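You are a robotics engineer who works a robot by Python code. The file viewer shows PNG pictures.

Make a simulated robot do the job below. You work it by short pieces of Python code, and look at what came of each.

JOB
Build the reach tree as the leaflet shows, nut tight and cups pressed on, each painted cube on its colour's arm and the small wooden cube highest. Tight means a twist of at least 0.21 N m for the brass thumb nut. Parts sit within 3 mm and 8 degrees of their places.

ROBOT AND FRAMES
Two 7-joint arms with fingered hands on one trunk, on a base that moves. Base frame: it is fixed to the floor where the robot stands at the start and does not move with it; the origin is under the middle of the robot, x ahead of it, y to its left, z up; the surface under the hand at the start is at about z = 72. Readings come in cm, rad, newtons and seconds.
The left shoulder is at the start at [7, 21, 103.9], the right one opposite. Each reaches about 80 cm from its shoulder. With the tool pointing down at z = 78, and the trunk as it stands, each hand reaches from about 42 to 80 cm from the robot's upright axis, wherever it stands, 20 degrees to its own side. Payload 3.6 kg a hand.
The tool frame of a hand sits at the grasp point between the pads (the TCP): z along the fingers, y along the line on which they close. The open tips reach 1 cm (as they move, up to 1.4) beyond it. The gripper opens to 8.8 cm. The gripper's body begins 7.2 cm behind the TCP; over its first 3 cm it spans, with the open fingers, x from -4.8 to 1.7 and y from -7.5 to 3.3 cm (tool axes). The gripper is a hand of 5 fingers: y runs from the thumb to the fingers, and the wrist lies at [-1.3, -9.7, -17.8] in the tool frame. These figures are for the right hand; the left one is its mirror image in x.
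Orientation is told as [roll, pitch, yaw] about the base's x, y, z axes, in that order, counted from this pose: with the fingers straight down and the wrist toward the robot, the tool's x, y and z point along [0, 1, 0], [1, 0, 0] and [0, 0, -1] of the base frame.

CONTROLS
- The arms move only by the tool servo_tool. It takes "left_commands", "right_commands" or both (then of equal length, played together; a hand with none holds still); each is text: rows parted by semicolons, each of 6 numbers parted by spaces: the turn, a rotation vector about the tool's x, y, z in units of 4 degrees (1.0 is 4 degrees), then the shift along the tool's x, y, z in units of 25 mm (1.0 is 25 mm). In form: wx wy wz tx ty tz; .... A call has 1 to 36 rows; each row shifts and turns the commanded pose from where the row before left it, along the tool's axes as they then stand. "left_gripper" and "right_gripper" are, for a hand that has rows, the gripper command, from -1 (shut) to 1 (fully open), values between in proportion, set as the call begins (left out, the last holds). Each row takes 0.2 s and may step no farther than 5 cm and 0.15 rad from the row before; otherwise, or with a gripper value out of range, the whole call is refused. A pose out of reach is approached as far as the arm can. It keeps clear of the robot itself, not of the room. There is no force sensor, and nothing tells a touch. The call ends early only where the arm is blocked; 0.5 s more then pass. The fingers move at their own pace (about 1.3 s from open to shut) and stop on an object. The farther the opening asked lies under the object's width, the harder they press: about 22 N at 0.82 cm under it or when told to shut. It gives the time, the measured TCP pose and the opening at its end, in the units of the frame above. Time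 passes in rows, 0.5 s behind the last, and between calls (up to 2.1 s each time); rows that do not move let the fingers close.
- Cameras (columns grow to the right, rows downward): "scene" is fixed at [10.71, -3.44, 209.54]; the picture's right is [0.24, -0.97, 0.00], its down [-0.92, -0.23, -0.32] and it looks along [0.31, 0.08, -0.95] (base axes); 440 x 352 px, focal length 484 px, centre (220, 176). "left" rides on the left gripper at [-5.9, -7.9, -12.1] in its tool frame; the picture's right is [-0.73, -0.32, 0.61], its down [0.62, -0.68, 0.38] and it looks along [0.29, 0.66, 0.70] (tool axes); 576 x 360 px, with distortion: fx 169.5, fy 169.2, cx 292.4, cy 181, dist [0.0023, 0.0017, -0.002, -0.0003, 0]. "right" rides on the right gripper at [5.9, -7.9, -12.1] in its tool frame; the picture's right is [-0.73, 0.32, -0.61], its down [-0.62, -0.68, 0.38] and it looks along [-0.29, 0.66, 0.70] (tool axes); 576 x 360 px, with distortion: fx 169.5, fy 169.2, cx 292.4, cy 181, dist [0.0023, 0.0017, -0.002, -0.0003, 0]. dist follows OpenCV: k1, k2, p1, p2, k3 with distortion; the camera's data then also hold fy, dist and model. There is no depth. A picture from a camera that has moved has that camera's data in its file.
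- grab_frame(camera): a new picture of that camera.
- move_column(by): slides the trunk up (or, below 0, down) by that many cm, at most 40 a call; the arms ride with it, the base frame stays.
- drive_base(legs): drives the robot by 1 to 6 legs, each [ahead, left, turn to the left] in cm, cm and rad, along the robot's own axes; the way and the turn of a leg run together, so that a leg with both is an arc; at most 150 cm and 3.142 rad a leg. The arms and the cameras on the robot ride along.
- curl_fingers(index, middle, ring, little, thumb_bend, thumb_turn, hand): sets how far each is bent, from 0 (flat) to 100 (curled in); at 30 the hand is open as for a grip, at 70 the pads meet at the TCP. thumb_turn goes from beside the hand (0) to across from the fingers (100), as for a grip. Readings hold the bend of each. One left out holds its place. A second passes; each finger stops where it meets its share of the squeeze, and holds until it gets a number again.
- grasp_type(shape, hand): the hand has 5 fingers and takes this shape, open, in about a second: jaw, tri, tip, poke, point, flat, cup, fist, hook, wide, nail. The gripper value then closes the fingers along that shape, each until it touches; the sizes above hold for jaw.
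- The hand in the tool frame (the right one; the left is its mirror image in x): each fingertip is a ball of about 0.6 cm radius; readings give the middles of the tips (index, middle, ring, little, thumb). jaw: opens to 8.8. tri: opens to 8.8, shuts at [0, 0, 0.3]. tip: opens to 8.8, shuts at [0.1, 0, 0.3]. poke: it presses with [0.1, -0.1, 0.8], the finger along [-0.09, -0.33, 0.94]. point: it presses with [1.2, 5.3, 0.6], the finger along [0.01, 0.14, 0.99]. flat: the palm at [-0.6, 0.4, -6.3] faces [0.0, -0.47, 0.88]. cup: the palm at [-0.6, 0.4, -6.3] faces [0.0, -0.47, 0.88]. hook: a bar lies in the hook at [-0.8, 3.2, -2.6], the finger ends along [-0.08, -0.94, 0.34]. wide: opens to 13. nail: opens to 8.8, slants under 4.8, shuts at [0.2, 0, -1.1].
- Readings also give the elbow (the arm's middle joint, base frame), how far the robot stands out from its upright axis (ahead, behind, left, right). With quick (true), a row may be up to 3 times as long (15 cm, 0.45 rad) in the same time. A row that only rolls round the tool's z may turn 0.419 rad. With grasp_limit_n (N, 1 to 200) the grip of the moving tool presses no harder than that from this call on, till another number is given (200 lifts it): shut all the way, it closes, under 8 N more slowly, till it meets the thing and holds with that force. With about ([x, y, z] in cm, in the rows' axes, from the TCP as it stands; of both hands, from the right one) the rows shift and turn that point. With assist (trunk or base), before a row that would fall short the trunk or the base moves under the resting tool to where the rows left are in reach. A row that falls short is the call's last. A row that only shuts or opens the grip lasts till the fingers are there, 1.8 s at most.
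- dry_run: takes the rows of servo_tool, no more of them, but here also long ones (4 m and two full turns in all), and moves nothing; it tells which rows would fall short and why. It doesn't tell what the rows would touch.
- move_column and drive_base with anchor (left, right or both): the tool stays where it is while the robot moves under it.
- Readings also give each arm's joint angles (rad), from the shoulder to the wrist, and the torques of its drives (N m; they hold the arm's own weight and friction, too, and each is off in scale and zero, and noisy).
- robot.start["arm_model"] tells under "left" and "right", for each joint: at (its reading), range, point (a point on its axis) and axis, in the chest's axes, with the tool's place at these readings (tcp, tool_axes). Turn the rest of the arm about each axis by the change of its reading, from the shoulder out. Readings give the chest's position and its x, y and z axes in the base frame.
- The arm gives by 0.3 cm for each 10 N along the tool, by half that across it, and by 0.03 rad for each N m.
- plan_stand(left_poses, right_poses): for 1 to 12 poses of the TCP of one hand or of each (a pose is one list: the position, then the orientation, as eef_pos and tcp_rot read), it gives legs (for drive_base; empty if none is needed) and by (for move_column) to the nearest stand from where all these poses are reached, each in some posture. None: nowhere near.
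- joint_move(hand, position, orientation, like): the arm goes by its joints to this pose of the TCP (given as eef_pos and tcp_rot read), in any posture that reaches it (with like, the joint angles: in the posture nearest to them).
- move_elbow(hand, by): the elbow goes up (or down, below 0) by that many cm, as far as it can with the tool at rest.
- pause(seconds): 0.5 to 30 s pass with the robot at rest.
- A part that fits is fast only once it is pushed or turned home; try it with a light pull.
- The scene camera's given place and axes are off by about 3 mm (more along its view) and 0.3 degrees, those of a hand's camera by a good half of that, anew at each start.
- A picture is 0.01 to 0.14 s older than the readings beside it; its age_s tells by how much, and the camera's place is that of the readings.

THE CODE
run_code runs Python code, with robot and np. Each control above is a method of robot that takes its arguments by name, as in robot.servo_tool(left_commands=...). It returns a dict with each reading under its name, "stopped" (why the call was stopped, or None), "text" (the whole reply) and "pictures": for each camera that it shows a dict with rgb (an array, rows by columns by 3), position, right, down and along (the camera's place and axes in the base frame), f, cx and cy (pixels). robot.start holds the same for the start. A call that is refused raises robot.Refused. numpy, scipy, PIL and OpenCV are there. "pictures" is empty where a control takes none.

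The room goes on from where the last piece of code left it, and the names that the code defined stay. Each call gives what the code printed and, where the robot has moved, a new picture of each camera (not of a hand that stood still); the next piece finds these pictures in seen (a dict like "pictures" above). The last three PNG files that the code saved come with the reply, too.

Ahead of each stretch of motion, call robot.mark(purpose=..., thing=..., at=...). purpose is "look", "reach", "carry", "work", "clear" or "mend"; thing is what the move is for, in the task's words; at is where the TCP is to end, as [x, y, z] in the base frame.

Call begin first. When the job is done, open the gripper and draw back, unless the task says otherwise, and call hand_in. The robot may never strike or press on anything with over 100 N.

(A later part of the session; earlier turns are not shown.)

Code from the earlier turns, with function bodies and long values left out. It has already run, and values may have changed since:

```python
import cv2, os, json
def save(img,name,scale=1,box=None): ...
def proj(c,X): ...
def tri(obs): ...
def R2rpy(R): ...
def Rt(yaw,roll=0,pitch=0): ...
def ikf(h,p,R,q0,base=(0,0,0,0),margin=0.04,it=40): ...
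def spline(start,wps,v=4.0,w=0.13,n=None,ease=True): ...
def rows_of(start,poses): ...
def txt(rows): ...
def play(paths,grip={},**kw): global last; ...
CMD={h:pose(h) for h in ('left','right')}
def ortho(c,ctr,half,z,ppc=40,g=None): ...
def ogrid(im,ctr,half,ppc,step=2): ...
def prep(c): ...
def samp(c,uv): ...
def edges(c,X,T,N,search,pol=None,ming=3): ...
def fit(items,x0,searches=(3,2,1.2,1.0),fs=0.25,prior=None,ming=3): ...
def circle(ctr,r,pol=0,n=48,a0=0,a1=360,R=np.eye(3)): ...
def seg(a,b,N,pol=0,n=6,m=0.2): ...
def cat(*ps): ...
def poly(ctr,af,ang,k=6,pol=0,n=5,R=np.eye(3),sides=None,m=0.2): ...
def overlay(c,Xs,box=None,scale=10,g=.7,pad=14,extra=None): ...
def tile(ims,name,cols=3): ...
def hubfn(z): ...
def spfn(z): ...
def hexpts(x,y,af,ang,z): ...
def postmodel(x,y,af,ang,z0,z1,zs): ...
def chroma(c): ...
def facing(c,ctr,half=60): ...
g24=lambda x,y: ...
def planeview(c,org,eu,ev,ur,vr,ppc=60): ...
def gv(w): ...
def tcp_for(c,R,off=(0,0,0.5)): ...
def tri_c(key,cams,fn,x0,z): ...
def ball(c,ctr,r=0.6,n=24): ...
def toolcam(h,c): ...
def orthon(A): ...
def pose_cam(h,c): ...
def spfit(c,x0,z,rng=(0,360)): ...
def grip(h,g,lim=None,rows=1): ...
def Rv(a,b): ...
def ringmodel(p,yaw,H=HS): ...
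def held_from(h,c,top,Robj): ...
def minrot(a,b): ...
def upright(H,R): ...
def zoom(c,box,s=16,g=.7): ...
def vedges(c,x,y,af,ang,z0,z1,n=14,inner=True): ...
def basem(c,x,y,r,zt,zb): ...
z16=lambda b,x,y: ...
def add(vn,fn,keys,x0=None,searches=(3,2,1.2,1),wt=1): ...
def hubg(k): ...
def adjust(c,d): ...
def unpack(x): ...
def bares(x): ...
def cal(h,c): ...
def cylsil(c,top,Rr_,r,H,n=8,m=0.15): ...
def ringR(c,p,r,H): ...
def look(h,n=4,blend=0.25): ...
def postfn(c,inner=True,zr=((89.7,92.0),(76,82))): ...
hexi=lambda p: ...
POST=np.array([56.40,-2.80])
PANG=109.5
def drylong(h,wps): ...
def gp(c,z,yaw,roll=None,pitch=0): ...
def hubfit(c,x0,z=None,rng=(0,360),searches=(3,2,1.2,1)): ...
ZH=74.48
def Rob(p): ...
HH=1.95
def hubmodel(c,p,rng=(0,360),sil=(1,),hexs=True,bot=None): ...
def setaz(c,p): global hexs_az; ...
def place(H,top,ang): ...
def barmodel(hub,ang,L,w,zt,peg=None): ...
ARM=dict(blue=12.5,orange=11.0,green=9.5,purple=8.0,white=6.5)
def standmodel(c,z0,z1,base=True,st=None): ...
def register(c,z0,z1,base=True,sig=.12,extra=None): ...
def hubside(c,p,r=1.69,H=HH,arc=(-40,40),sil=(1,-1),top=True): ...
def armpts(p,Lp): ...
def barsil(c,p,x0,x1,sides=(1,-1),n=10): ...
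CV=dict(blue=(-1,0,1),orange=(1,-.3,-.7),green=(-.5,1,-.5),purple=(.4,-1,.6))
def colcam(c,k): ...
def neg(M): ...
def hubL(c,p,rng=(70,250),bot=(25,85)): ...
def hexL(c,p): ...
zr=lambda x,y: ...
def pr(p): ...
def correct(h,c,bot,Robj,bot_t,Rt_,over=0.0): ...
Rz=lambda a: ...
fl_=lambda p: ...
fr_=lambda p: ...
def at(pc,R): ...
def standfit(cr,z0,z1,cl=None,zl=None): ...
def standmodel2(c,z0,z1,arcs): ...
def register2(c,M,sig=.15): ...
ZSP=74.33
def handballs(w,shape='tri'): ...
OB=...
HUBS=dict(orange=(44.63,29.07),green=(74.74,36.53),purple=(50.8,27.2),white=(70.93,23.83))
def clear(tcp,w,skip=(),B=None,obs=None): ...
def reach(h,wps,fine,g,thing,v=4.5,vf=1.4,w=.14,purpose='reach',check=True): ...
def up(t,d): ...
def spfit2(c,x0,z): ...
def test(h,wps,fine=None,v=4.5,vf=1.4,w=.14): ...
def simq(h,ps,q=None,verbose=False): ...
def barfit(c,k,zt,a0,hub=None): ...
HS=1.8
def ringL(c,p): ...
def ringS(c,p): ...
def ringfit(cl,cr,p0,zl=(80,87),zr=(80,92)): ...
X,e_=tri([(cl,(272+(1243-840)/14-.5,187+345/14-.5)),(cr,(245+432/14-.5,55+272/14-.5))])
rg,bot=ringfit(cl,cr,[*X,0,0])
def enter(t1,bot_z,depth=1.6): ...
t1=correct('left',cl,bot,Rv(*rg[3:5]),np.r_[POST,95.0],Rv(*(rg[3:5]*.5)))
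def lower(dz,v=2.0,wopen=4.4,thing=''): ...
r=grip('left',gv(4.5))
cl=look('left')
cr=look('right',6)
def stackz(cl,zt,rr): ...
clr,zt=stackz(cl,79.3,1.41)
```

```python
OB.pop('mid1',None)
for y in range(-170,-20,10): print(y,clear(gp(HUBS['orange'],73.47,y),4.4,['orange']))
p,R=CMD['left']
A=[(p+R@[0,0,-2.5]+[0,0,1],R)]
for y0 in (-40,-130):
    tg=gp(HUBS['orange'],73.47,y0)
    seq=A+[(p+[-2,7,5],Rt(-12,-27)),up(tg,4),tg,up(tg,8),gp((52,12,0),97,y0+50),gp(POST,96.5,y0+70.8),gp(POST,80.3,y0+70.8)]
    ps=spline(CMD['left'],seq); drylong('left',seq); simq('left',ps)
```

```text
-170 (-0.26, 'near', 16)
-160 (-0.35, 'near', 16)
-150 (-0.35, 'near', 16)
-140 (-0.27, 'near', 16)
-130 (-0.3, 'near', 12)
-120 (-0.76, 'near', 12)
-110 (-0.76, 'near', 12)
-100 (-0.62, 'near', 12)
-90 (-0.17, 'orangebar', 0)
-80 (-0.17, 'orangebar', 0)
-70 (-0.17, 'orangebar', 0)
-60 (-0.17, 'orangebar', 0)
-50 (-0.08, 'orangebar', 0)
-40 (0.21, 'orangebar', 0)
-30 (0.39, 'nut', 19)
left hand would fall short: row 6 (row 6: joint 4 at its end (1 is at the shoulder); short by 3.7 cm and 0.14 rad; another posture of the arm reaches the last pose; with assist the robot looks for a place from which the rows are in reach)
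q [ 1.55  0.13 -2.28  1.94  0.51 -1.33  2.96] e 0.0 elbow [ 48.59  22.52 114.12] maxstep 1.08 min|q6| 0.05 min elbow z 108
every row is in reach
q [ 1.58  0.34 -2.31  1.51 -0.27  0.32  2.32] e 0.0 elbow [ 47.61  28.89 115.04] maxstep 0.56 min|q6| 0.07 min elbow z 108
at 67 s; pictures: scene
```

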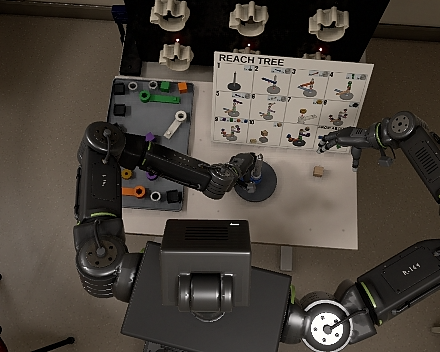

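```python
qs=np.array([1.93,0.23,-2.,2.16,0.97,-1.4,2.76])
for dz in (0,4,8,12,16,20,24):
    b=(10.65,-0.35,0,dz); out=[]
    for z,roll in ((96.5,-25),(96.5,-20),(88,-25),(80.3,-25)):
        best=9
        for s in (qs,np.array([1.0,.2,-1.2,2.1,.6,-1.3,1.9]),np.array([2.3,.1,-2.4,2.1,1.1,-1.3,2.8]),np.array([.3,.2,-.5,2,.3,-1.3,1.2])):
            q,e=ikf('left',*gp(POST,z,40,roll),s,b,margin=0.01,it=80)
            if e<best: best,qb=e,q
        out.append((round(best,2),qb.round(1).tolist() if best<.1 else None))
    print(dz,out)
for y in (-38,-36,-34,-32,-30,-28): print(y,clear(gp(HUBS['orange'],73.5,y),4.4,['orange']),clear(gp(HUBS['orange'],73.5,y),2.95,['orange']))
```

```text
0 [(np.float64(0.0), [2.3, 0.2, -1.9, 2.1, 1.4, -1.4, 2.7]), (np.float64(0.0), [2.4, 0.1, -2.1, 2.0, 1.6, -1.2, 2.6]), (np.float64(0.0), [2.3, 0.1, -2.2, 2.1, 1.3, -1.2, 2.9]), (np.float64(0.0), [1.9, 0.1, -2.1, 2.1, 1.0, -1.4, 3.0])]
4 [(np.float64(0.0), [2.4, 0.1, -2.1, 2.1, 1.4, -1.2, 2.8]), (np.float64(0.0), [2.4, 0.1, -2.1, 2.0, 1.5, -1.2, 2.7]), (np.float64(0.0), [2.0, 0.1, -2.1, 2.1, 1.1, -1.4, 2.9]), (np.float64(0.29), None)]
8 [(np.float64(0.0), [2.3, 0.1, -2.1, 2.1, 1.3, -1.2, 2.9]), (np.float64(0.0), [2.3, 0.1, -2.1, 2.1, 1.4, -1.2, 2.8]), (np.float64(0.0), [1.9, 0.1, -2.1, 2.1, 1.0, -1.4, 3.0]), (np.float64(0.12), None)]
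12 [(np.float64(0.0), [2.0, 0.1, -2.1, 2.1, 1.1, -1.4, 2.9]), (np.float64(0.0), [2.2, 0.0, -2.2, 2.1, 1.3, -1.2, 2.9]), (np.float64(0.32), None), (np.float64(0.01), [-0.1, -0.3, -0.6, 1.9, -0.7, -1.4, 1.2])]
16 [(np.float64(0.0), [1.9, 0.1, -2.1, 2.1, 1.0, -1.4, 3.0]), (np.float64(0.0), [2.1, -0.0, -2.2, 2.0, 1.2, -1.2, 3.0]), (np.float64(0.0), [-0.1, -0.4, -0.5, 2.0, -0.8, -1.4, 1.1]), (np.float64(0.0), [0.1, -0.1, -0.7, 1.8, -0.6, -1.4, 1.5])]
20 [(np.float64(0.28), None), (np.float64(0.0), [1.9, 0.0, -2.2, 2.0, 1.0, -1.3, 3.0]), (np.float64(0.01), [-0.1, -0.3, -0.6, 1.9, -0.7, -1.4, 1.3]), (np.float64(0.0), [1.3, 0.1, -2.3, 1.7, 0.5, -1.4, 3.0])]
24 [(np.float64(0.2), None), (np.float64(0.0), [1.8, -0.0, -2.3, 1.9, 0.9, -1.3, 3.0]), (np.float64(0.0), [0.1, -0.1, -0.7, 1.8, -0.6, -1.4, 1.5]), (np.float64(0.0), [1.2, 0.0, -2.3, 1.6, 0.4, -1.3, 3.0])]
-38 (0.29, 'orangebar', 0) (-0.06, 'orangebar', 0)
-36 (0.35, 'orangebar', 0) (-0.04, 'orangebar', 0)
-34 (0.37, 'purple', 12) (-0.01, 'orangebar', 0)
-32 (0.38, 'purple', 12) (0.02, 'orangebar', 0)
-30 (0.41, 'nut', 19) (0.06, 'orangebar', 0)
-28 (0.41, 'nut', 19) (0.09, 'orangebar', 0)
at 67 s; pictures: none, as the robot has not moved
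```

```python
for y in range(-80,-38,5): print(y,clear(gp(HUBS['orange'],73.66,y,-25),4.2,['orange']),clear(gp(HUBS['orange'],73.66,y,-25),2.95,['orange']),clear(gp(HUBS['orange'],73.66,y,-25),4.2,['orange','orangebar']))
p,R=CMD['left']
for y0 in (-55,):
    tg=gp(HUBS['orange'],73.66,y0,-25)
    wps=A+[(p+[-2,7,5],Rt(-15,-24)),gp((47,22,0),82,-45,-22),up(tg,3.6)]
    ps=test('left',wps,[up(tg,.7),tg]); q=simq('left',ps)
    seq=wps+[tg,up(tg,8),gp((53,14,0),97,y0+45,-25),gp(POST,96.5,y0+70.8,-25),gp(POST,80.3,y0+70.8,-25)]
    drylong('left',seq); simq('left',spline(tg,seq[5:]),q)
```

```text
-80 (0.03, 'orangebar', 0) (0.03, 'orangebar', 0) (0.04, 'near', 6)
-75 (0.03, 'orangebar', 0) (0.03, 'orangebar', 0) (0.07, 'near', 6)
-70 (0.03, 'orangebar', 0) (0.03, 'orangebar', 0) (0.15, 'near', 6)
-65 (0.03, 'orangebar', 0) (0.03, 'orangebar', 0) (0.27, 'near', 6)
-60 (0.03, 'orangebar', 0) (0.03, 'orangebar', 0) (0.43, 'near', 6)
-55 (0.03, 'orangebar', 0) (0.03, 'orangebar', 0) (0.62, 'near', 6)
-50 (0.07, 'orangebar', 0) (0.03, 'orangebar', 0) (0.68, 'purple', 12)
-45 (0.17, 'orangebar', 0) (0.03, 'orangebar', 0) (0.55, 'purple', 12)
-40 (0.29, 'orangebar', 0) (0.06, 'orangebar', 0) (0.47, 'purple', 12)
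13 every row is in reach
q [ 1.27  1.26 -2.15  1.67  2.59 -0.62 -1.31] e 0.0 elbow [ 28.55  49.3  111.62] maxstep 1.16 min|q6| 0.14 min elbow z 108
every row is in reach
q [ 1.38  0.35 -2.07  1.96  0.33 -1.22  2.51] e 0.0 elbow [ 46.8   28.97 109.54] maxstep 0.47 min|q6| 0.51 min elbow z 110
at 67 s; pictures: scene
```

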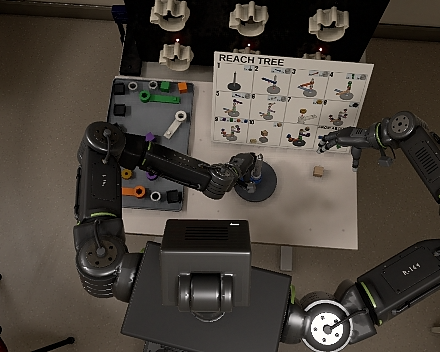

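```python
tg=gp(HUBS['orange'],73.69,-55,-25)
wps=A+[(p+[-2,7,5],Rt(-15,-22)),gp((47,22,0),82,-45,-18),up(tg,3.6)]
r=reach('left',wps,[up(tg,.7),tg],gv(4.3),'orange arm')
cl=look('left')
fb=hubfit(cl,(*HUBS['orange'],98.7)); print(fb[:3])
save(overlay(cl,cat(circle((*fb[0][:2],ZH),1.69),poly((*fb[0][:2],ZH),1.67,fb[0][2]))[0],scale=9,pad=30),'o.png')
```

```text
13 rows: every row is in reach
left pos [44.96 28.97 74.03] rpy [-24.9   0.1 -54.9] err [ 0.2  -0.13  0.07] [ 0.1 -0.1  0.1] open 4.34 q [ 1.23  1.28 -2.07  1.69  2.52 -0.62 -1.25]
t 70.9 stopped None chest [11.12, 0.09, 116.22]
  elbow [27.86, 49.81, 111.27] tips [[-0.77, 2.67, 0.28], [0.73, 2.72, 0.31], [0.0, -2.8, 0.19]]
left cam-pose vs cmd [0.05 0.1  0.1 ] [ 0.23 -0.   -0.13]
(array([44.59, 28.96, 92.08,  1.68]), 0.21138974489136736, 67)
at 71 s; pictures: scene, left, o.png
```

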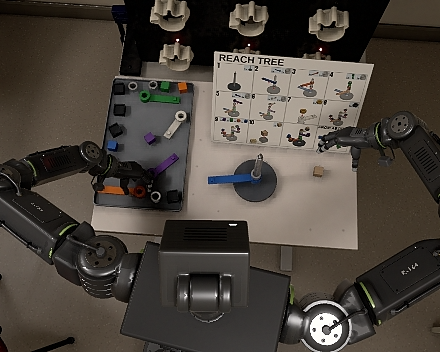

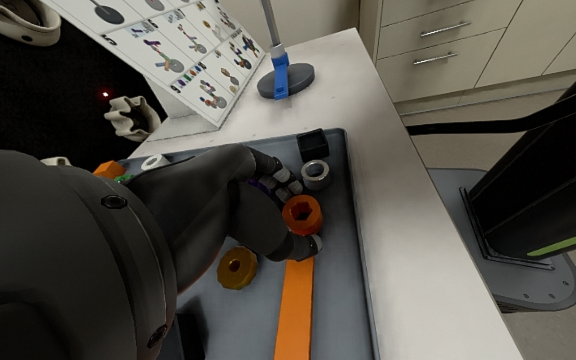

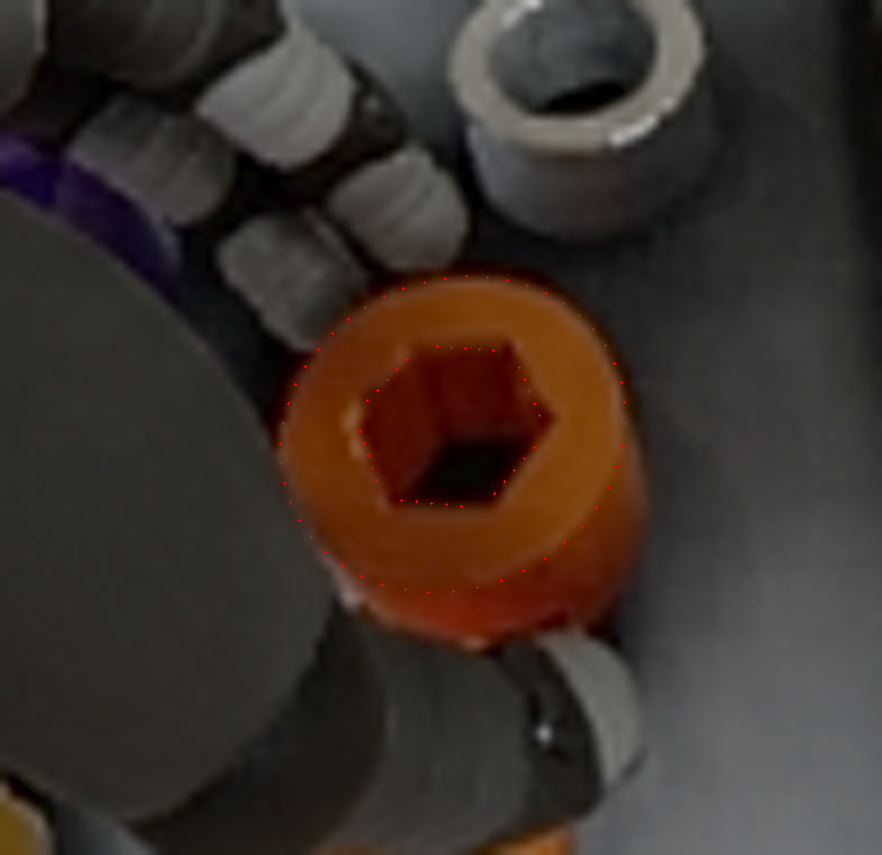

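```python
r=grip('left',-1,16)
c2=look('left'); fb=hubfit(c2,(44.6,29.0,98.7)); ab=fit([(colcam(c2,'orange'),lambda p:neg(cat(*[seg(np.r_[fb[0][:2],73.15]+Rz(p[0])@[5.5,s*p[1],0],np.r_[fb[0][:2],73.15]+Rz(p[0])@[9,s*p[1],0],Rz(p[0])@[0,s,0],0,10,0) for s in (1,-1)])))],[98.7,1.08],(4,3,2,1)); print(fb[:3],ab[:3])
H=(c2['tcp'][1].T@(np.r_[fb[0][:2],ZH]-c2['tcp'][0]),c2['tcp'][1].T@Rz(ab[0][0]))
wps=[up(CMD['left'],5),place(H,(48,21,90),125),place(H,(54.5,5,98),160),place(H,(*POST,97.4),PANG+60)]
r=reach('left',wps,None,None,'orange arm',v=3.8,purpose='carry')
cl=look('left'); cr=look('right',6)
tile([zoom(cr,(170,35,305,125),7,.55),zoom(cl,(250,187,350,360),5,.6)],'o.png',2)
```

```text
left pos [44.9  29.03 73.87] rpy [-24.9   0.1 -54.9] err [ 0.14 -0.07 -0.09] [ 0.1 -0.1  0.1] open 2.97 q [ 1.23  1.28 -2.07  1.69  2.52 -0.62 -1.24]
t 72.2 stopped None chest [11.12, 0.09, 116.21]
  tips [[-0.65, 2.04, 0.27], [0.67, 2.03, 0.29], [2.11, -0.66, -4.85], [2.93, -0.65, -5.3], [-0.07, -2.07, 0.25]]
left cam-pose vs cmd [0.14 0.1  0.01] [ 0.12  0.12 -0.08]
(array([44.77, 28.96, 96.45,  1.64]), 0.20762847824070713, 60) (array([97.24,  0.94]), 0.13012968859214988, 11)
14 rows: every row is in reach
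left pos [56.26 -2.66 96.94] rpy [-25.    0.1  17.1] err [0.01 0.06 0.06] [ 0.   0.  -0.1] open 2.71 q [ 1.77  0.41 -1.88  2.21  0.8  -1.35  2.42]
t 76.4 stopped None chest [11.2, -0.08, 116.06]
  elbow [46.71, 30.84, 121.02] tips [[-0.7, 1.9, 0.26], [0.82, 2.02, 0.26], [-0.07, -2.07, 0.25]]
left cam-pose vs cmd [0.07 0.06 0.25] [-0.01 -0.03 -0.16]
right cam-pose vs cmd [-0.07 -0.06 -0.04] [0.07 0.04 0.01]
at 76 s; pictures: scene, left, o.png
```

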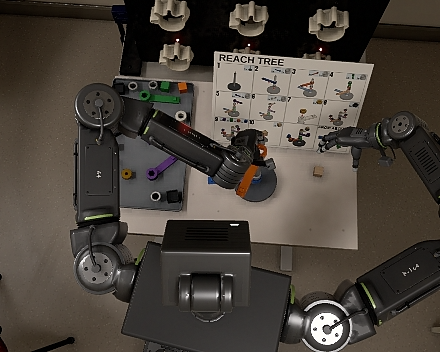

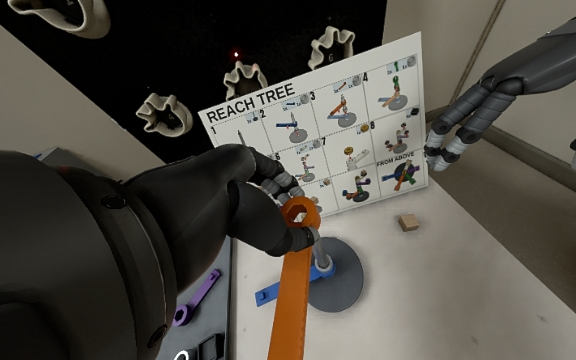

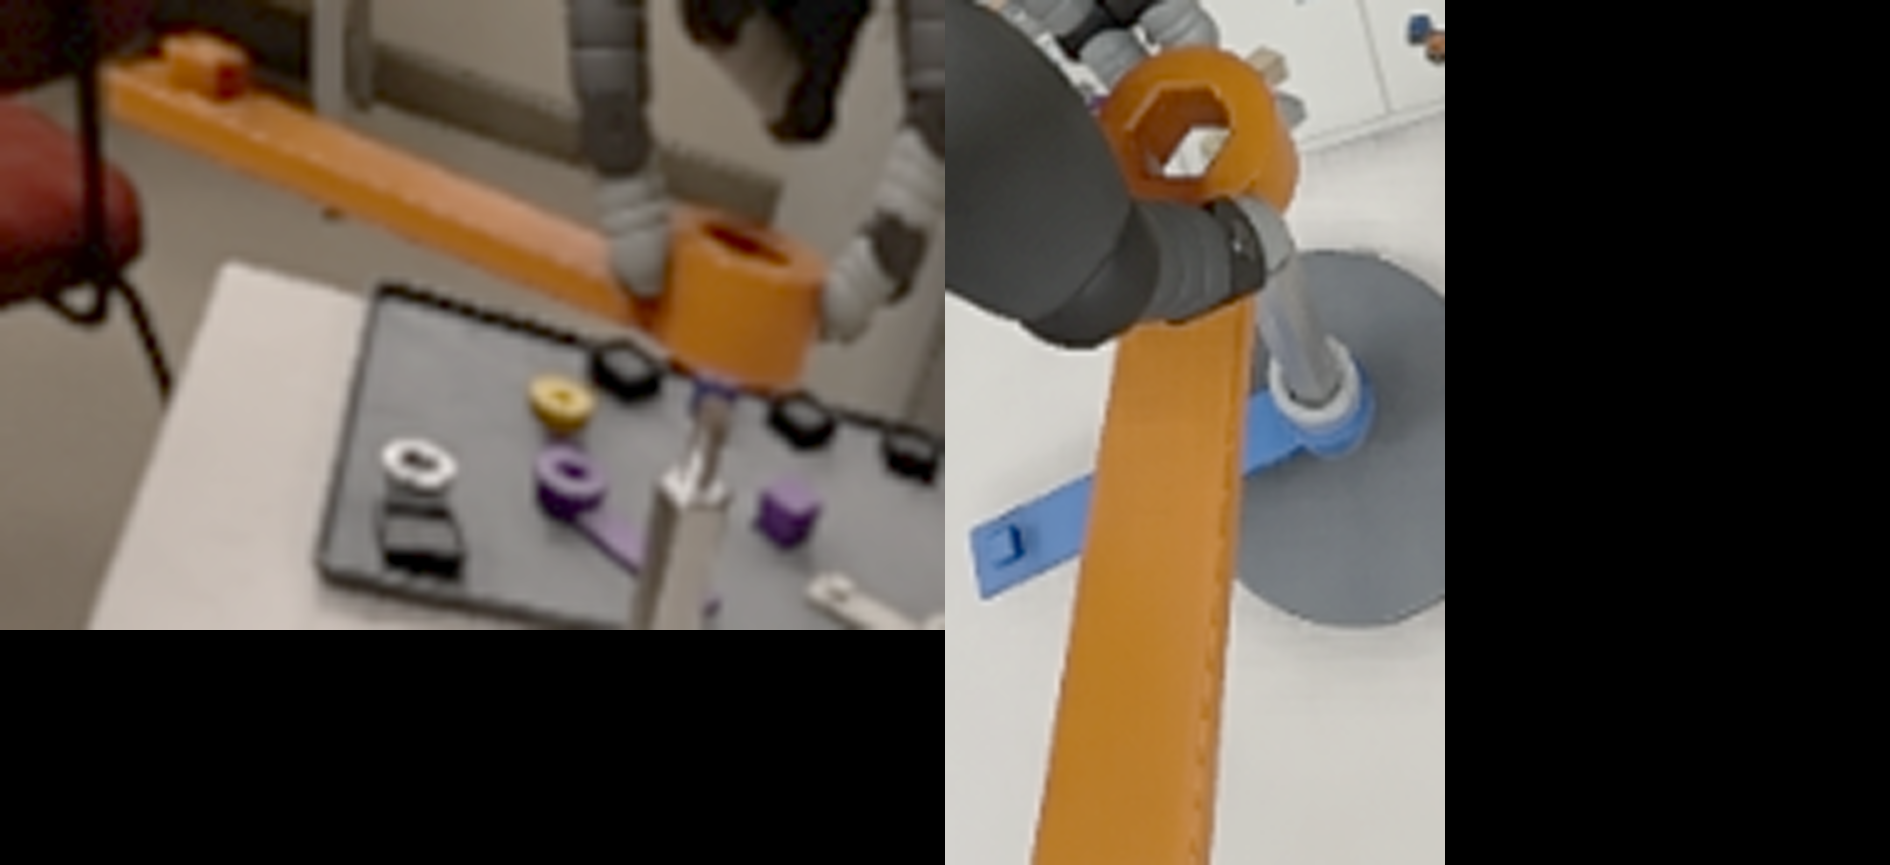

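```python
def outline(c,p,Lp,n=220):
    """silhouette points of hub and bar as seen from c"""
    R=Rob(p); t=np.array(p[:3]); d=R.T@(c['position']-t); az=np.degrees(np.arctan2(d[1],d[0])); ax=R[:,2]
    return R,t,d,az
def armsil(c,p,Lp,az,sgn):
    R=Rob(p); t=np.array(p[:3]); ax=R[:,2]; L_=Lp+1.4
    out=[circle(t,1.69,0,30,az+95,az+265,R),circle(t-ax*HH,1.69,0,30,az-85,az+85,R)]
    for sg in (1,-1):
        a=np.radians(az+sg*90); s=R@[np.cos(a),np.sin(a),0]; out.append(seg(t+1.7*s,t+1.7*s-ax*HH,s,0,8,.15))
    for sg,z in zip((1,-1),sgn): out.append(seg(t+R@[2,sg*1.06,z],t+R@[L_-.2,sg*1.06,z],sg*R[:,1],0,26,0))
    out.append(seg(t+R@[L_,1.0,sgn[2]],t+R@[L_,-1.0,sgn[2]],R[:,0],0,5))
    return neg(cat(*out))
def armfit(k,cl,cr,p0,zl=(82,87),zr=(82,92),reg=True,cams=None,searches=(5,3.5,2.5,1.5,1)):
    clr=register(cl,*zl) if reg else cl; crr=register(cr,*zr) if reg else cr
    p=np.array(p0,float); Lp=ARM[k]
    for rnd in range(2):
        its=[]
        for c in (clr,crr):
            R,t,d,az=outline(c,p,Lp); sgn=[-HH if d[1]>1.06 else -1.35,-HH if d[1]<-1.06 else -1.35,-HH if d[0]>Lp+1.4 else -1.35]
            kc=colcam(c,k) if k in CV else c
            M=armsil(c,p,Lp,az,sgn); uv=proj(c,M[0]); nn=proj(c,M[0]+.01*M[2])-uv; nn/=np.linalg.norm(nn,axis=1)[:,None]
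            off=4 if rnd==0 else 2.0
            vin=samp(kc,uv-off*nn)[:,0]; vout=samp(kc,uv+off*nn)[:,0]; lvl=np.percentile(vin,70)
            keep=(vin>0.45*lvl)&(vout<0.6*lvl)
            if c is clr: keep&=~HANDMASK[np.clip((uv+off*nn)[:,1].round().astype(int),0,359),np.clip((uv+off*nn)[:,0].round().astype(int),0,575)]
            its.append((kc,(lambda c,az,sgn,keep:lambda q:tuple(a[keep] for a in armsil(c,q,Lp,az,sgn)))(c,az,sgn,keep)))
        f=fit(its,p,searches if rnd==0 else (2,1.5,1),fs=.5); p=f[0]
    bot=p[:3]-Rob(p)[:,2]*HH; print(f[:3],'bottom-post',bot-np.r_[POST,0])
    ims=[]
    for c,(kc,fn) in zip((clr,crr),its):
        Xs=fn(p)[0]; uv=proj(c,np.vstack([Xs,[*POST,90]])); sc=max(3,min(12,int(900/max(np.ptp(uv,axis=0).clip(1,190)+16))))
        ims.append(overlay(c,Xs,scale=sc,box=(int(uv[:,0].min()-8),int(uv[:,1].min()-8),int(uv[:,0].max()+8),int(uv[:,1].max()+8)),extra=standmodel(c,84,92.3,False)[0]))
    tile(ims,'o.png',2); return p,bot
HANDMASK=np.zeros((360,576),np.uint8)
cv2.fillPoly(HANDMASK,[np.array([(0,148),(60,155),(125,180),(180,160),(232,142),(255,148),(262,182),(275,195),(287,222),(305,227),(314,228),(317,236),(313,245),(298,250),(277,255),(262,252),(232,237),(215,268),(178,298),(160,360),(0,360)],np.int32)],1); HANDMASK=HANDMASK>0
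p0=np.r_[cl['tcp'][0]+cl['tcp'][1]@H[0],0,0,PANG+60]
hp_,bot=armfit('orange',cl,cr,p0)
```

```text
register [ 0.1   0.   -0.02  0.29 -0.02 -0.01] 0.14 106
register [-0.01 -0.03 -0.   -0.05 -0.13 -0.01] 0.08 134
(array([ 56.23,  -2.55,  97.53,  -3.2 ,  -2.25, 168.12]), 0.20943850903088618, 182) bottom-post [-0.09  0.14 95.59]
at 76 s; pictures: o.png
```

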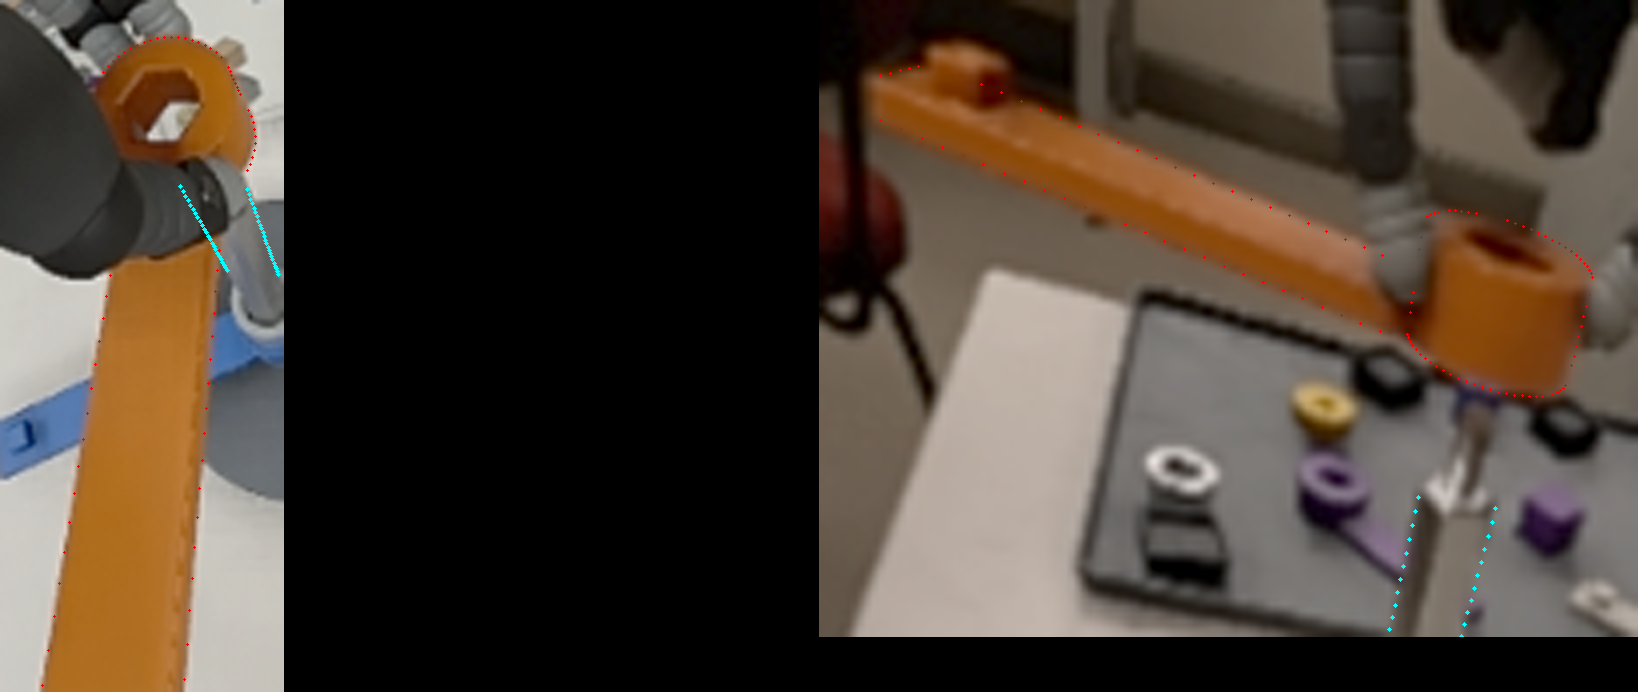

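```python
bot=np.r_[POST+[-0.09,0.11],95.59]
t1=correct('left',cl,bot,Rob(hp_),np.r_[POST,95.1],Rv(*(hp_[3:5]*.4))@Rz(PANG+60))
r=enter(t1,95.1)
cl=look('left'); cr=look('right',6)
tile([zoom(cr,(235,70,305,140),12,.55),zoom(cl,(265,180,335,250),12,.6)],'o.png',2)
```

```text
left pos [56.36 -2.95 92.29] rpy [-22.7   0.8  18.7] err [-0.01 -0.08  0.13] [ 0.1 -0.   0.1] open 2.64 q [ 1.79  0.31 -2.04  2.14  0.76 -1.28  2.54]
t 78.9 stopped None chest [11.13, -0.12, 116.03]
  tips [[-0.7, 1.9, 0.26], [0.85, 1.95, 0.31], [-0.09, -2.0, 0.15]] [10.81, 0.63, 4.2, -0.53, -0.17, -0.58, 0.01]
left cam-pose vs cmd [-0.02  0.04  0.12] [-0.05 -0.03 -0.06]
right cam-pose vs cmd [-0.08 -0.1  -0.05] [0.09 0.03 0.01]
at 79 s; pictures: scene, left, o.png
```

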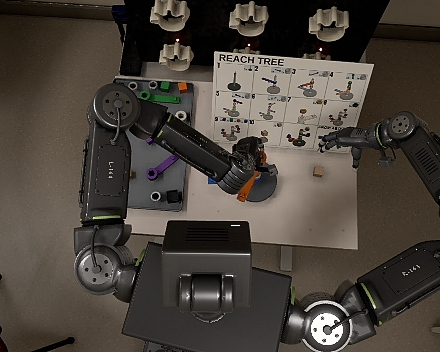

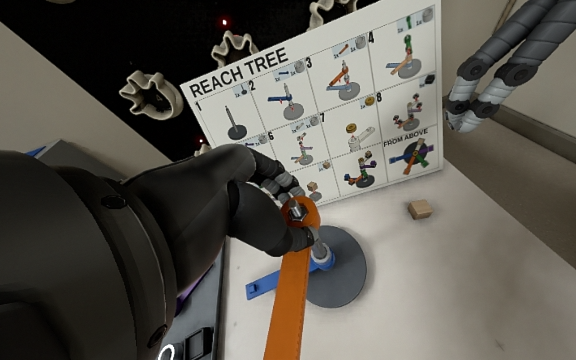

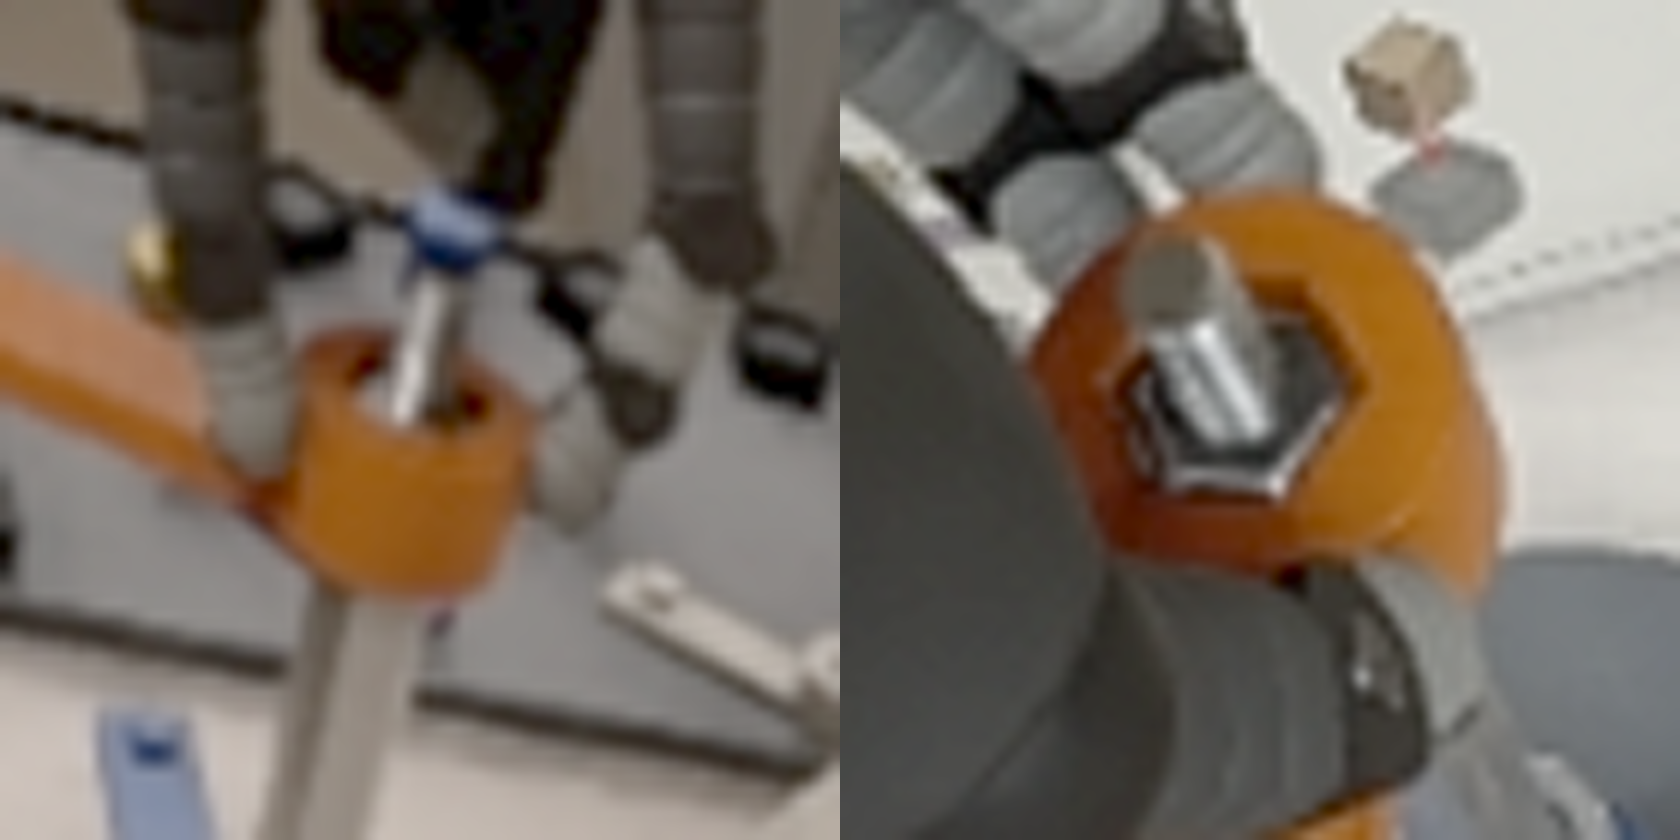

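```python
def lower(dz,v=2.0,roll=None):
    t0=CMD['left']; t1=t0
    if roll is not None:
        p,R=t0; e=np.degrees(R2rpy(R)); t1=at(p+R@np.array([0,-0.05,0.3]),Rt(e[2],roll,e[1]))
    a=up(t1,-dz+1.0)
    ps=spline(t0,[up(t1,-2),a] if dz>3.5 else [a],v=v)+spline(a,[up(t1,-dz)],n=2)
    r=robot.dry_run(left_commands=txt(rows_of(t0,ps)))
    if 'every row' not in r['text']: print(r['text']); return
    r=play({'left':ps}); print('  tips',[r['left_fingertips'][i] for i in (0,1,4)],r['left_joint torques'],r['left_elbow']); return r
r=lower(90.87-79.25,v=1.8,roll=-24.8)
if r:
    robot.mark(purpose='clear',thing='orange arm',at=list(CMD['left'][0]))
    r=grip('left',gv(4.5)); print(r['left_joint torques'])
    cl=look('left'); cr=look('right',6)
    clr,zt=stackz(cl,81.3,1.69)
    tile([zoom(cr,(195,100,295,200),9,.55),overlay(clr,np.vstack([circle((*POST,81.3),1.69)[0],circle((*POST,79.3),1.69,0,30,120,300)[0]]),box=(265,175,345,265),scale=10,g=.5)],'o.png',2)
```

```text
left pos [56.37 -3.02 80.87] rpy [-24.9   0.6  18.4] err [ 0.   -0.15  0.33] [ 0.  -0.2 -0.2] open 2.67 q [ 1.47  0.28 -2.15  1.97  0.4  -1.23  2.63]
t 81.4 stopped None chest [11.12, -0.13, 116.37]
  tips [[-0.82, 1.83, 0.32], [0.66, 1.96, 0.34], [-0.09, -2.02, 0.29]] [8.69, 1.29, 2.44, -0.88, 0.51, -0.45, -0.12] [47.87, 27.22, 111.73]
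left pos [56.51 -2.97 80.64] rpy [-24.8   0.7  18.5] err [ 0.14 -0.1   0.1 ] [ 0.  -0.1 -0.1] open 4.5 q [ 1.47  0.28 -2.15  1.96  0.4  -1.23  2.63]
t 83.1 stopped None chest [11.18, -0.12, 116.18]
  tips [[-0.84, 2.79, 0.32], [0.76, 2.77, 0.33], [2.13, -0.56, -4.71], [3.15, -0.6, -5.37], [0.06, -3.02, 0.24]]
[12.46, 0.4, 5.3, 0.13, -0.45, -0.21, -0.03]
left cam-pose vs cmd [ 0.18 -0.04  0.01] [-0.06 -0.07 -0.14]
right cam-pose vs cmd [-0.07 -0.08 -0.03] [0.08 0.04 0.01]
register [ 0.41  0.26  0.28 -0.49  1.08  0.03] 0.09 111
top (array([80.84]), 0.3615288617518307, 26)
at 83 s; pictures: scene, left, o.png
```

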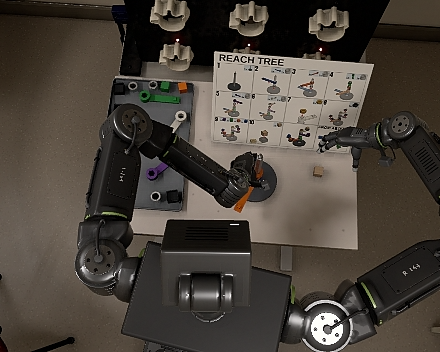

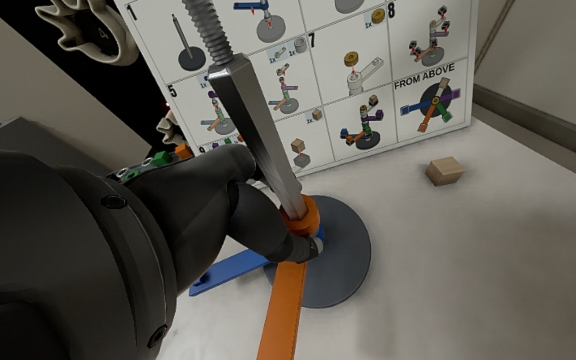

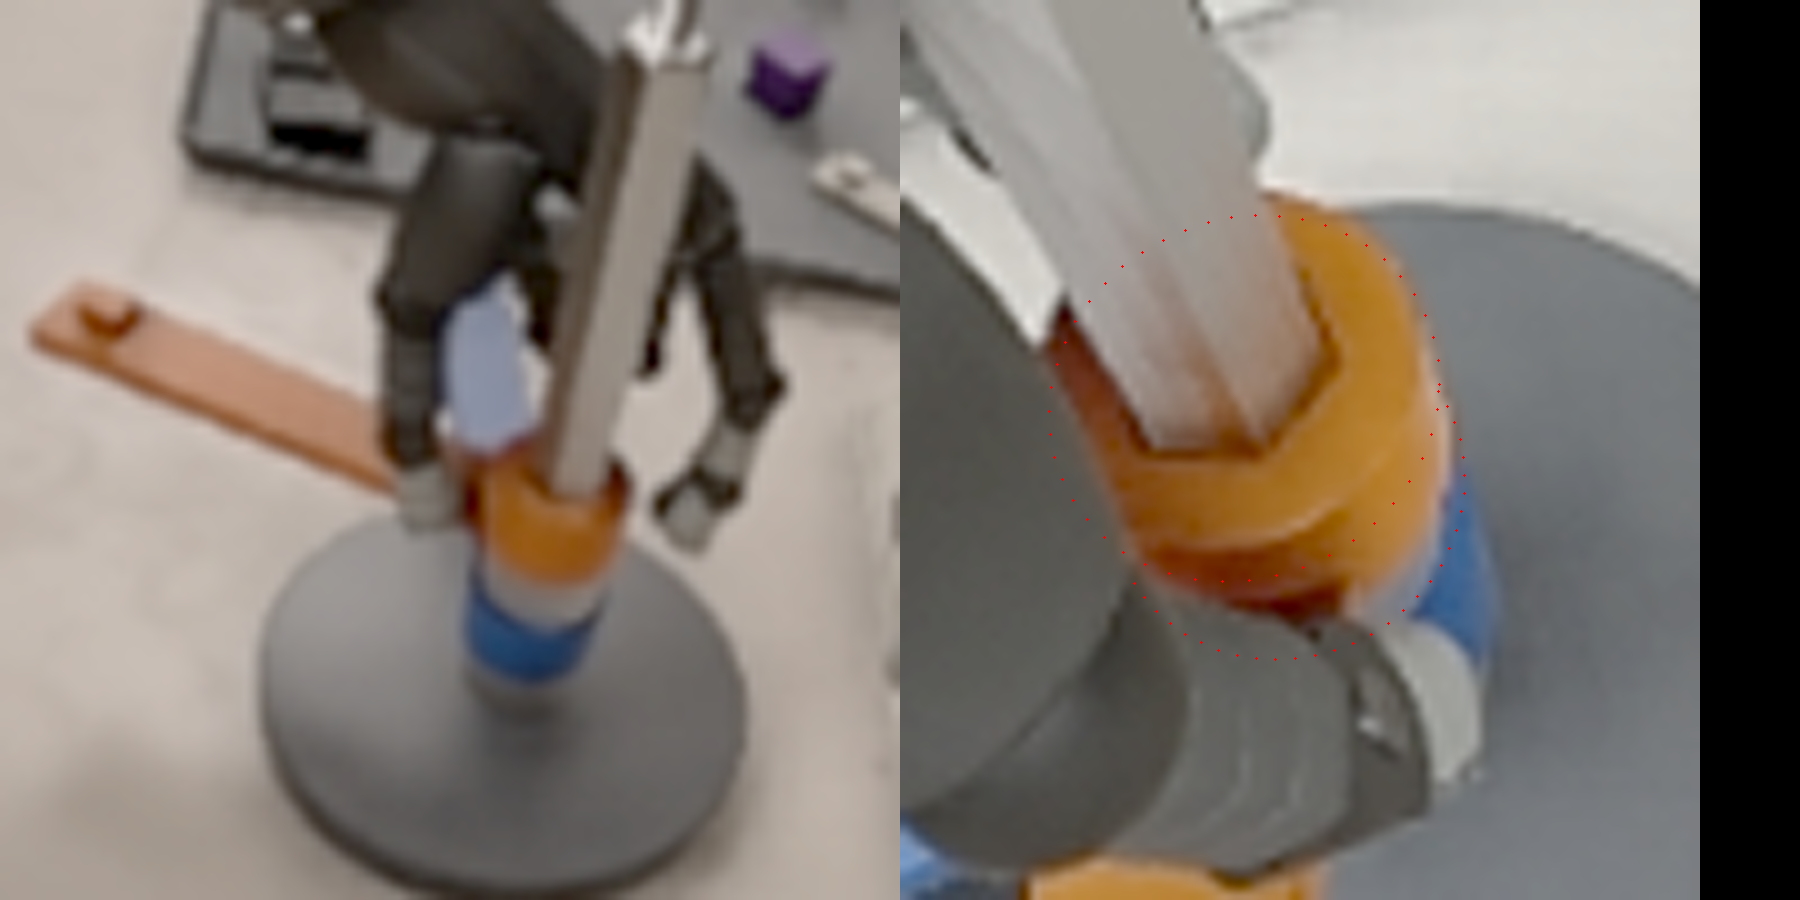

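```python
def bottomz(cr,k,z0,arc=(-130,-50)):
    return fit([(colcam(cr,k),lambda p:neg(circle((*POST,p[0]),1.69,0,20,*arc)))],[z0],(4,3,2,1))[0][0]
crr=register(cr,84,92)
print('blue',bottomz(crr,'blue',75.6),'orange',bottomz(crr,'orange',79.4),'stand',standfit(cr,84,92))
ft=fit([(cl,lambda p:circle((p[1],p[2],p[0]),1.69,0,40,-200,10))],[81.4,*POST],(4,3,2,1),prior=lambda p:(p[1:]-POST)*5); print(ft[:3])
zs=np.arange(92.5,94.6,0.5)
save(overlay(cl,np.array([[*POST,z] for z in zs]),box=(170,0,270,100),scale=10,g=.6),'o.png')
```

```text
register [-0.01 -0.03  0.01 -0.05 -0.16  0.03] 0.11 124
blue 75.80067241865864 orange 79.57752842531947 stand (array([56.35, -2.73]), 0.13350044993289967, 126)
(array([81.4 , 56.39, -2.85]), 0.13916761373844078, 34)
at 83 s; pictures: o.png
```

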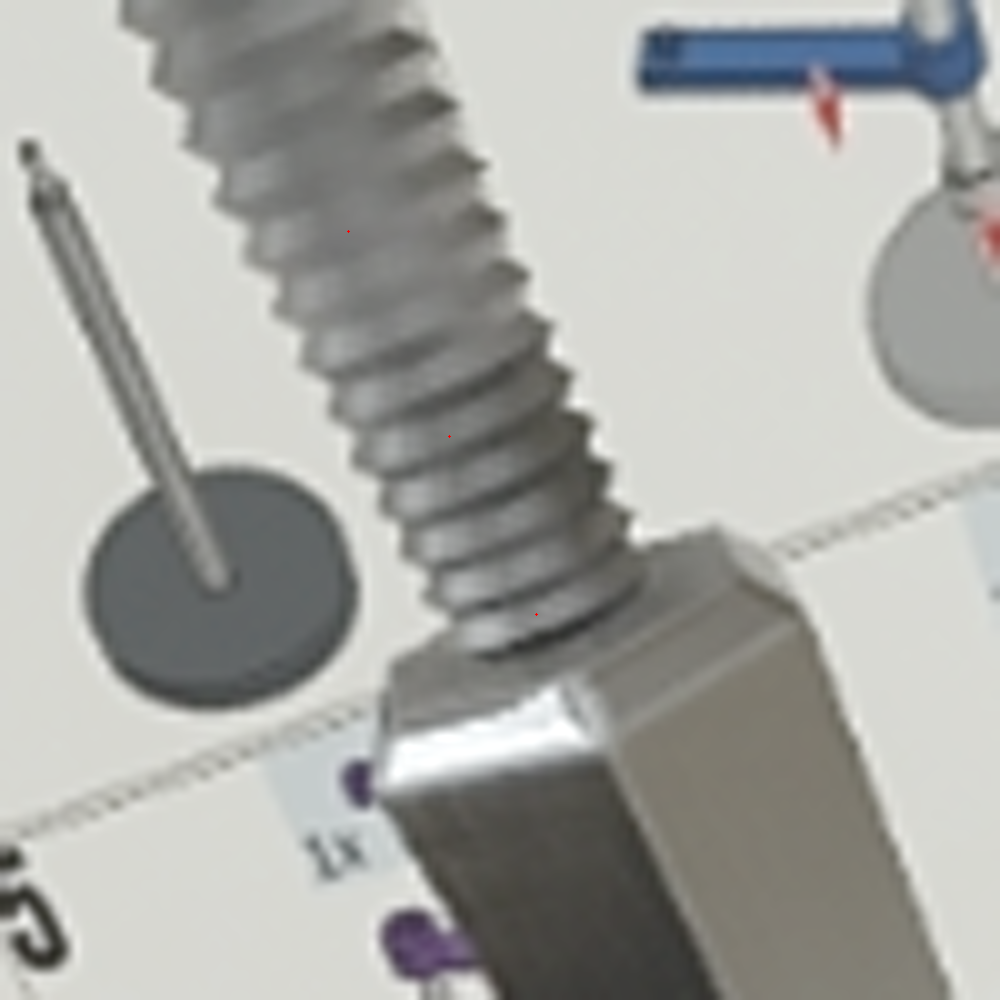

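```python
for k in ('orange','orangebar','orangepeg'): OB.pop(k,None)
for y in range(-20,50,10): print(y,clear(gp(OB['near'][1:3],73.45,y,-26),3.9,['near']))
p,R=CMD['left']; A=[(p+R@[0,0,-2.5]+[0,0,1],R)]
tg=gp(OB['near'][1:3],73.45,8,-26)
wps=A+[(p+[-3,8,4],Rt(15,-25)),gp((46,20,0),82,10,-26),up(tg,3.6)]
ps=test('left',wps,[up(tg,.7),tg]); q=simq('left',ps)
seq=[up(tg,5),gp((50,14,0),93,5,-26),gp(POST,96.5,0,-26),gp(POST,82.2,0,-26)]
drylong('left',wps+[tg]+seq); simq('left',spline(tg,seq),q)
```

```text
-20 (0.36, 'cup1', 6)
-10 (0.78, 'cup1', 6)
0 (0.73, 'purple', 13)
10 (0.85, 'purple', 13)
20 (1.2, 'purple', 13)
30 (1.44, 'purple', 7)
40 (1.57, 'cup1', 0)
12 every row is in reach
q [ 1.33  1.28 -2.48  2.17 -0.57 -0.65  2.59] e 0.0 elbow [ 27.59  49.68 111.53] maxstep 0.24 min|q6| 0.61 min elbow z 112
left hand would fall short: row 7, 8 (row 7: joint 4 at its end (1 is at the shoulder); short by 8.0 cm and 0.017 rad; another posture of the arm reaches the last pose; with assist the robot looks for a place from which the rows are in reach)
q [ 1.61  0.36 -2.27  2.    0.3  -0.89  2.51] e 0.0 elbow [ 47.5   29.48 115.7 ] maxstep 0.23 min|q6| 0.60 min elbow z 113
at 83 s; pictures: scene
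```

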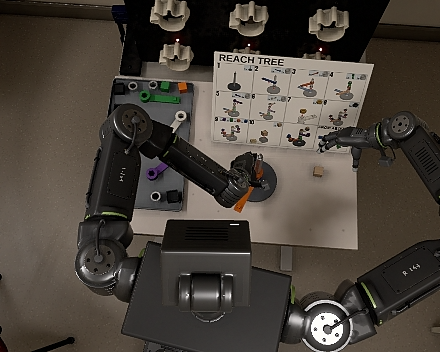

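```python
tg=gp(OB['near'][1:3],73.45,5,-26)
wps=A+[(p+[-3,8,4],Rt(12,-25)),gp((46,20,0),81,6,-26),up(tg,3.6)]
r=reach('left',wps,[up(tg,.7),tg],gv(3.9),'third spacer')
cl=look('left')
f=spfit2(cl,OB['near'][1:3],ZSP); print(f[:3])
save(overlay(cl,cat(circle((*f[0],ZSP),1.41),circle((*f[0],ZSP),.97))[0],scale=9,pad=25),'o.png')
```

```text
12 rows: every row is in reach
left pos [44.56 24.22 73.84] rpy [-26.1  -0.2   4.9] err [ 0.1  -0.1   0.12] [-0.1 -0.2 -0.1] open 3.85 q [ 1.04  1.36 -2.13  2.16 -0.5  -0.55  2.4 ]
t 86.9 stopped None chest [11.13, -0.09, 116.14]
  elbow [24.88, 50.35, 110.48] tips [[-0.86, 2.58, 0.26], [0.75, 2.47, 0.33], [-0.02, -2.66, 0.19]]
left cam-pose vs cmd [0.08 0.08 0.02] [-0.19 -0.25 -0.13]
(array([44.35, 24.05]), 0.23250545499287742, 93)
at 87 s; pictures: scene, left, o.png
```

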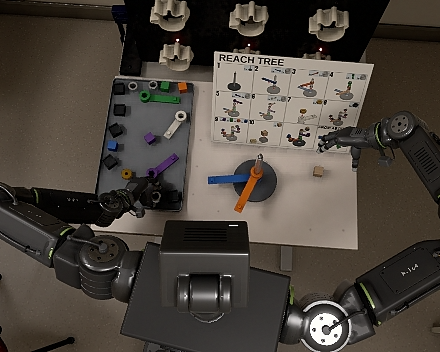

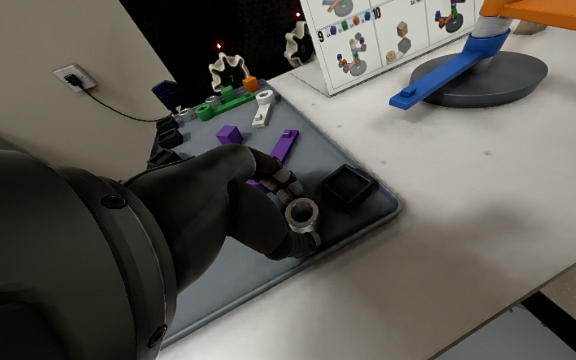

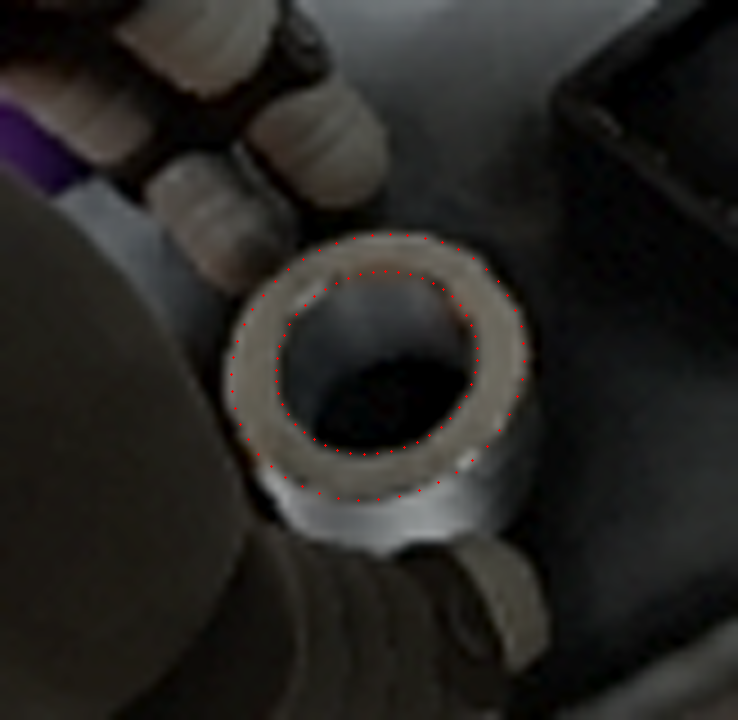

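```python
def carry_ring(x0,yaw0,via,name,ang=0,zl=(83,88),zr=(84,92)):
    global H,cl,cr,rg,bot
    r=grip('left',-1,12)
    c2=look('left'); f=spfit2(c2,x0,ZSP); print(f[:3])
    H=(c2['tcp'][1].T@(np.r_[f[0],ZSP]-c2['tcp'][0]),c2['tcp'][1].T@Rz(yaw0)); print(H[0])
    wps=[up(CMD['left'],4)]+[place(H,p,a) for p,a in via]+[place(H,(*POST,97.1),ang)]
    r=reach('left',wps,None,None,name,v=4,purpose='carry')
    if r is None: return
    cl=look('left'); cr=look('right',6)
    rg,bot=ringfit(cl,cr,[*(cl['tcp'][0]+cl['tcp'][1]@H[0]),-1.5,0],zl,zr)
carry_ring((44.35,24.05),5,[((52,17,87),2),((56.5,5,97.5),0)],'third spacer')
```

```text
left pos [44.54 24.22 73.82] rpy [-26.1  -0.2   4.9] err [ 0.08 -0.1   0.1 ] [-0.1 -0.2 -0.1] open 2.36 q [ 1.04  1.36 -2.13  2.16 -0.5  -0.55  2.4 ]
t 88.4 stopped None chest [11.13, -0.08, 116.13]
  tips [[-0.82, 1.8, 0.32], [0.73, 1.69, 0.31], [2.1, -0.56, -4.87], [3.0, -0.75, -5.46], [-0.06, -1.85, 0.26]]
left cam-pose vs cmd [0.06 0.08 0.01] [-0.19 -0.22 -0.13]
(array([44.6 , 24.07]), 0.18998668243709999, 94)
[-0.52  0.1  -0.42]
12 rows: every row is in reach
left pos [56.4  -2.59 96.65] rpy [-25.9  -0.1  -0. ] err [ 0.1  -0.07  0.16] [ 0.2 -0.   0.1] open 2.21 q [ 1.69  0.56 -1.84  2.2   0.74 -1.09  2.08]
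t 92.1 stopped None chest [11.14, -0.02, 116.1]
  elbow [45.3, 34.71, 118.76] tips [[-0.74, 1.8, 0.27], [0.73, 1.69, 0.31], [-0.06, -1.85, 0.26]]
left cam-pose vs cmd [ 0.08 -0.02  0.04] [0.07 0.1  0.04]
right cam-pose vs cmd [-0.12 -0.01 -0.05] [0.   0.05 0.03]
register [ 0.06  0.11  0.02 -0.03 -0.13  0.01] 0.1 122
register [-0.01 -0.06  0.04 -0.02 -0.16 -0.  ] 0.09 131
(array([56.51, -2.65, 97.2 , -4.04,  0.11]), 0.13606797235748375, 118) bottom-post [ 0.11  0.02 95.4 ]
at 92 s; pictures: scene, left, o.png
```

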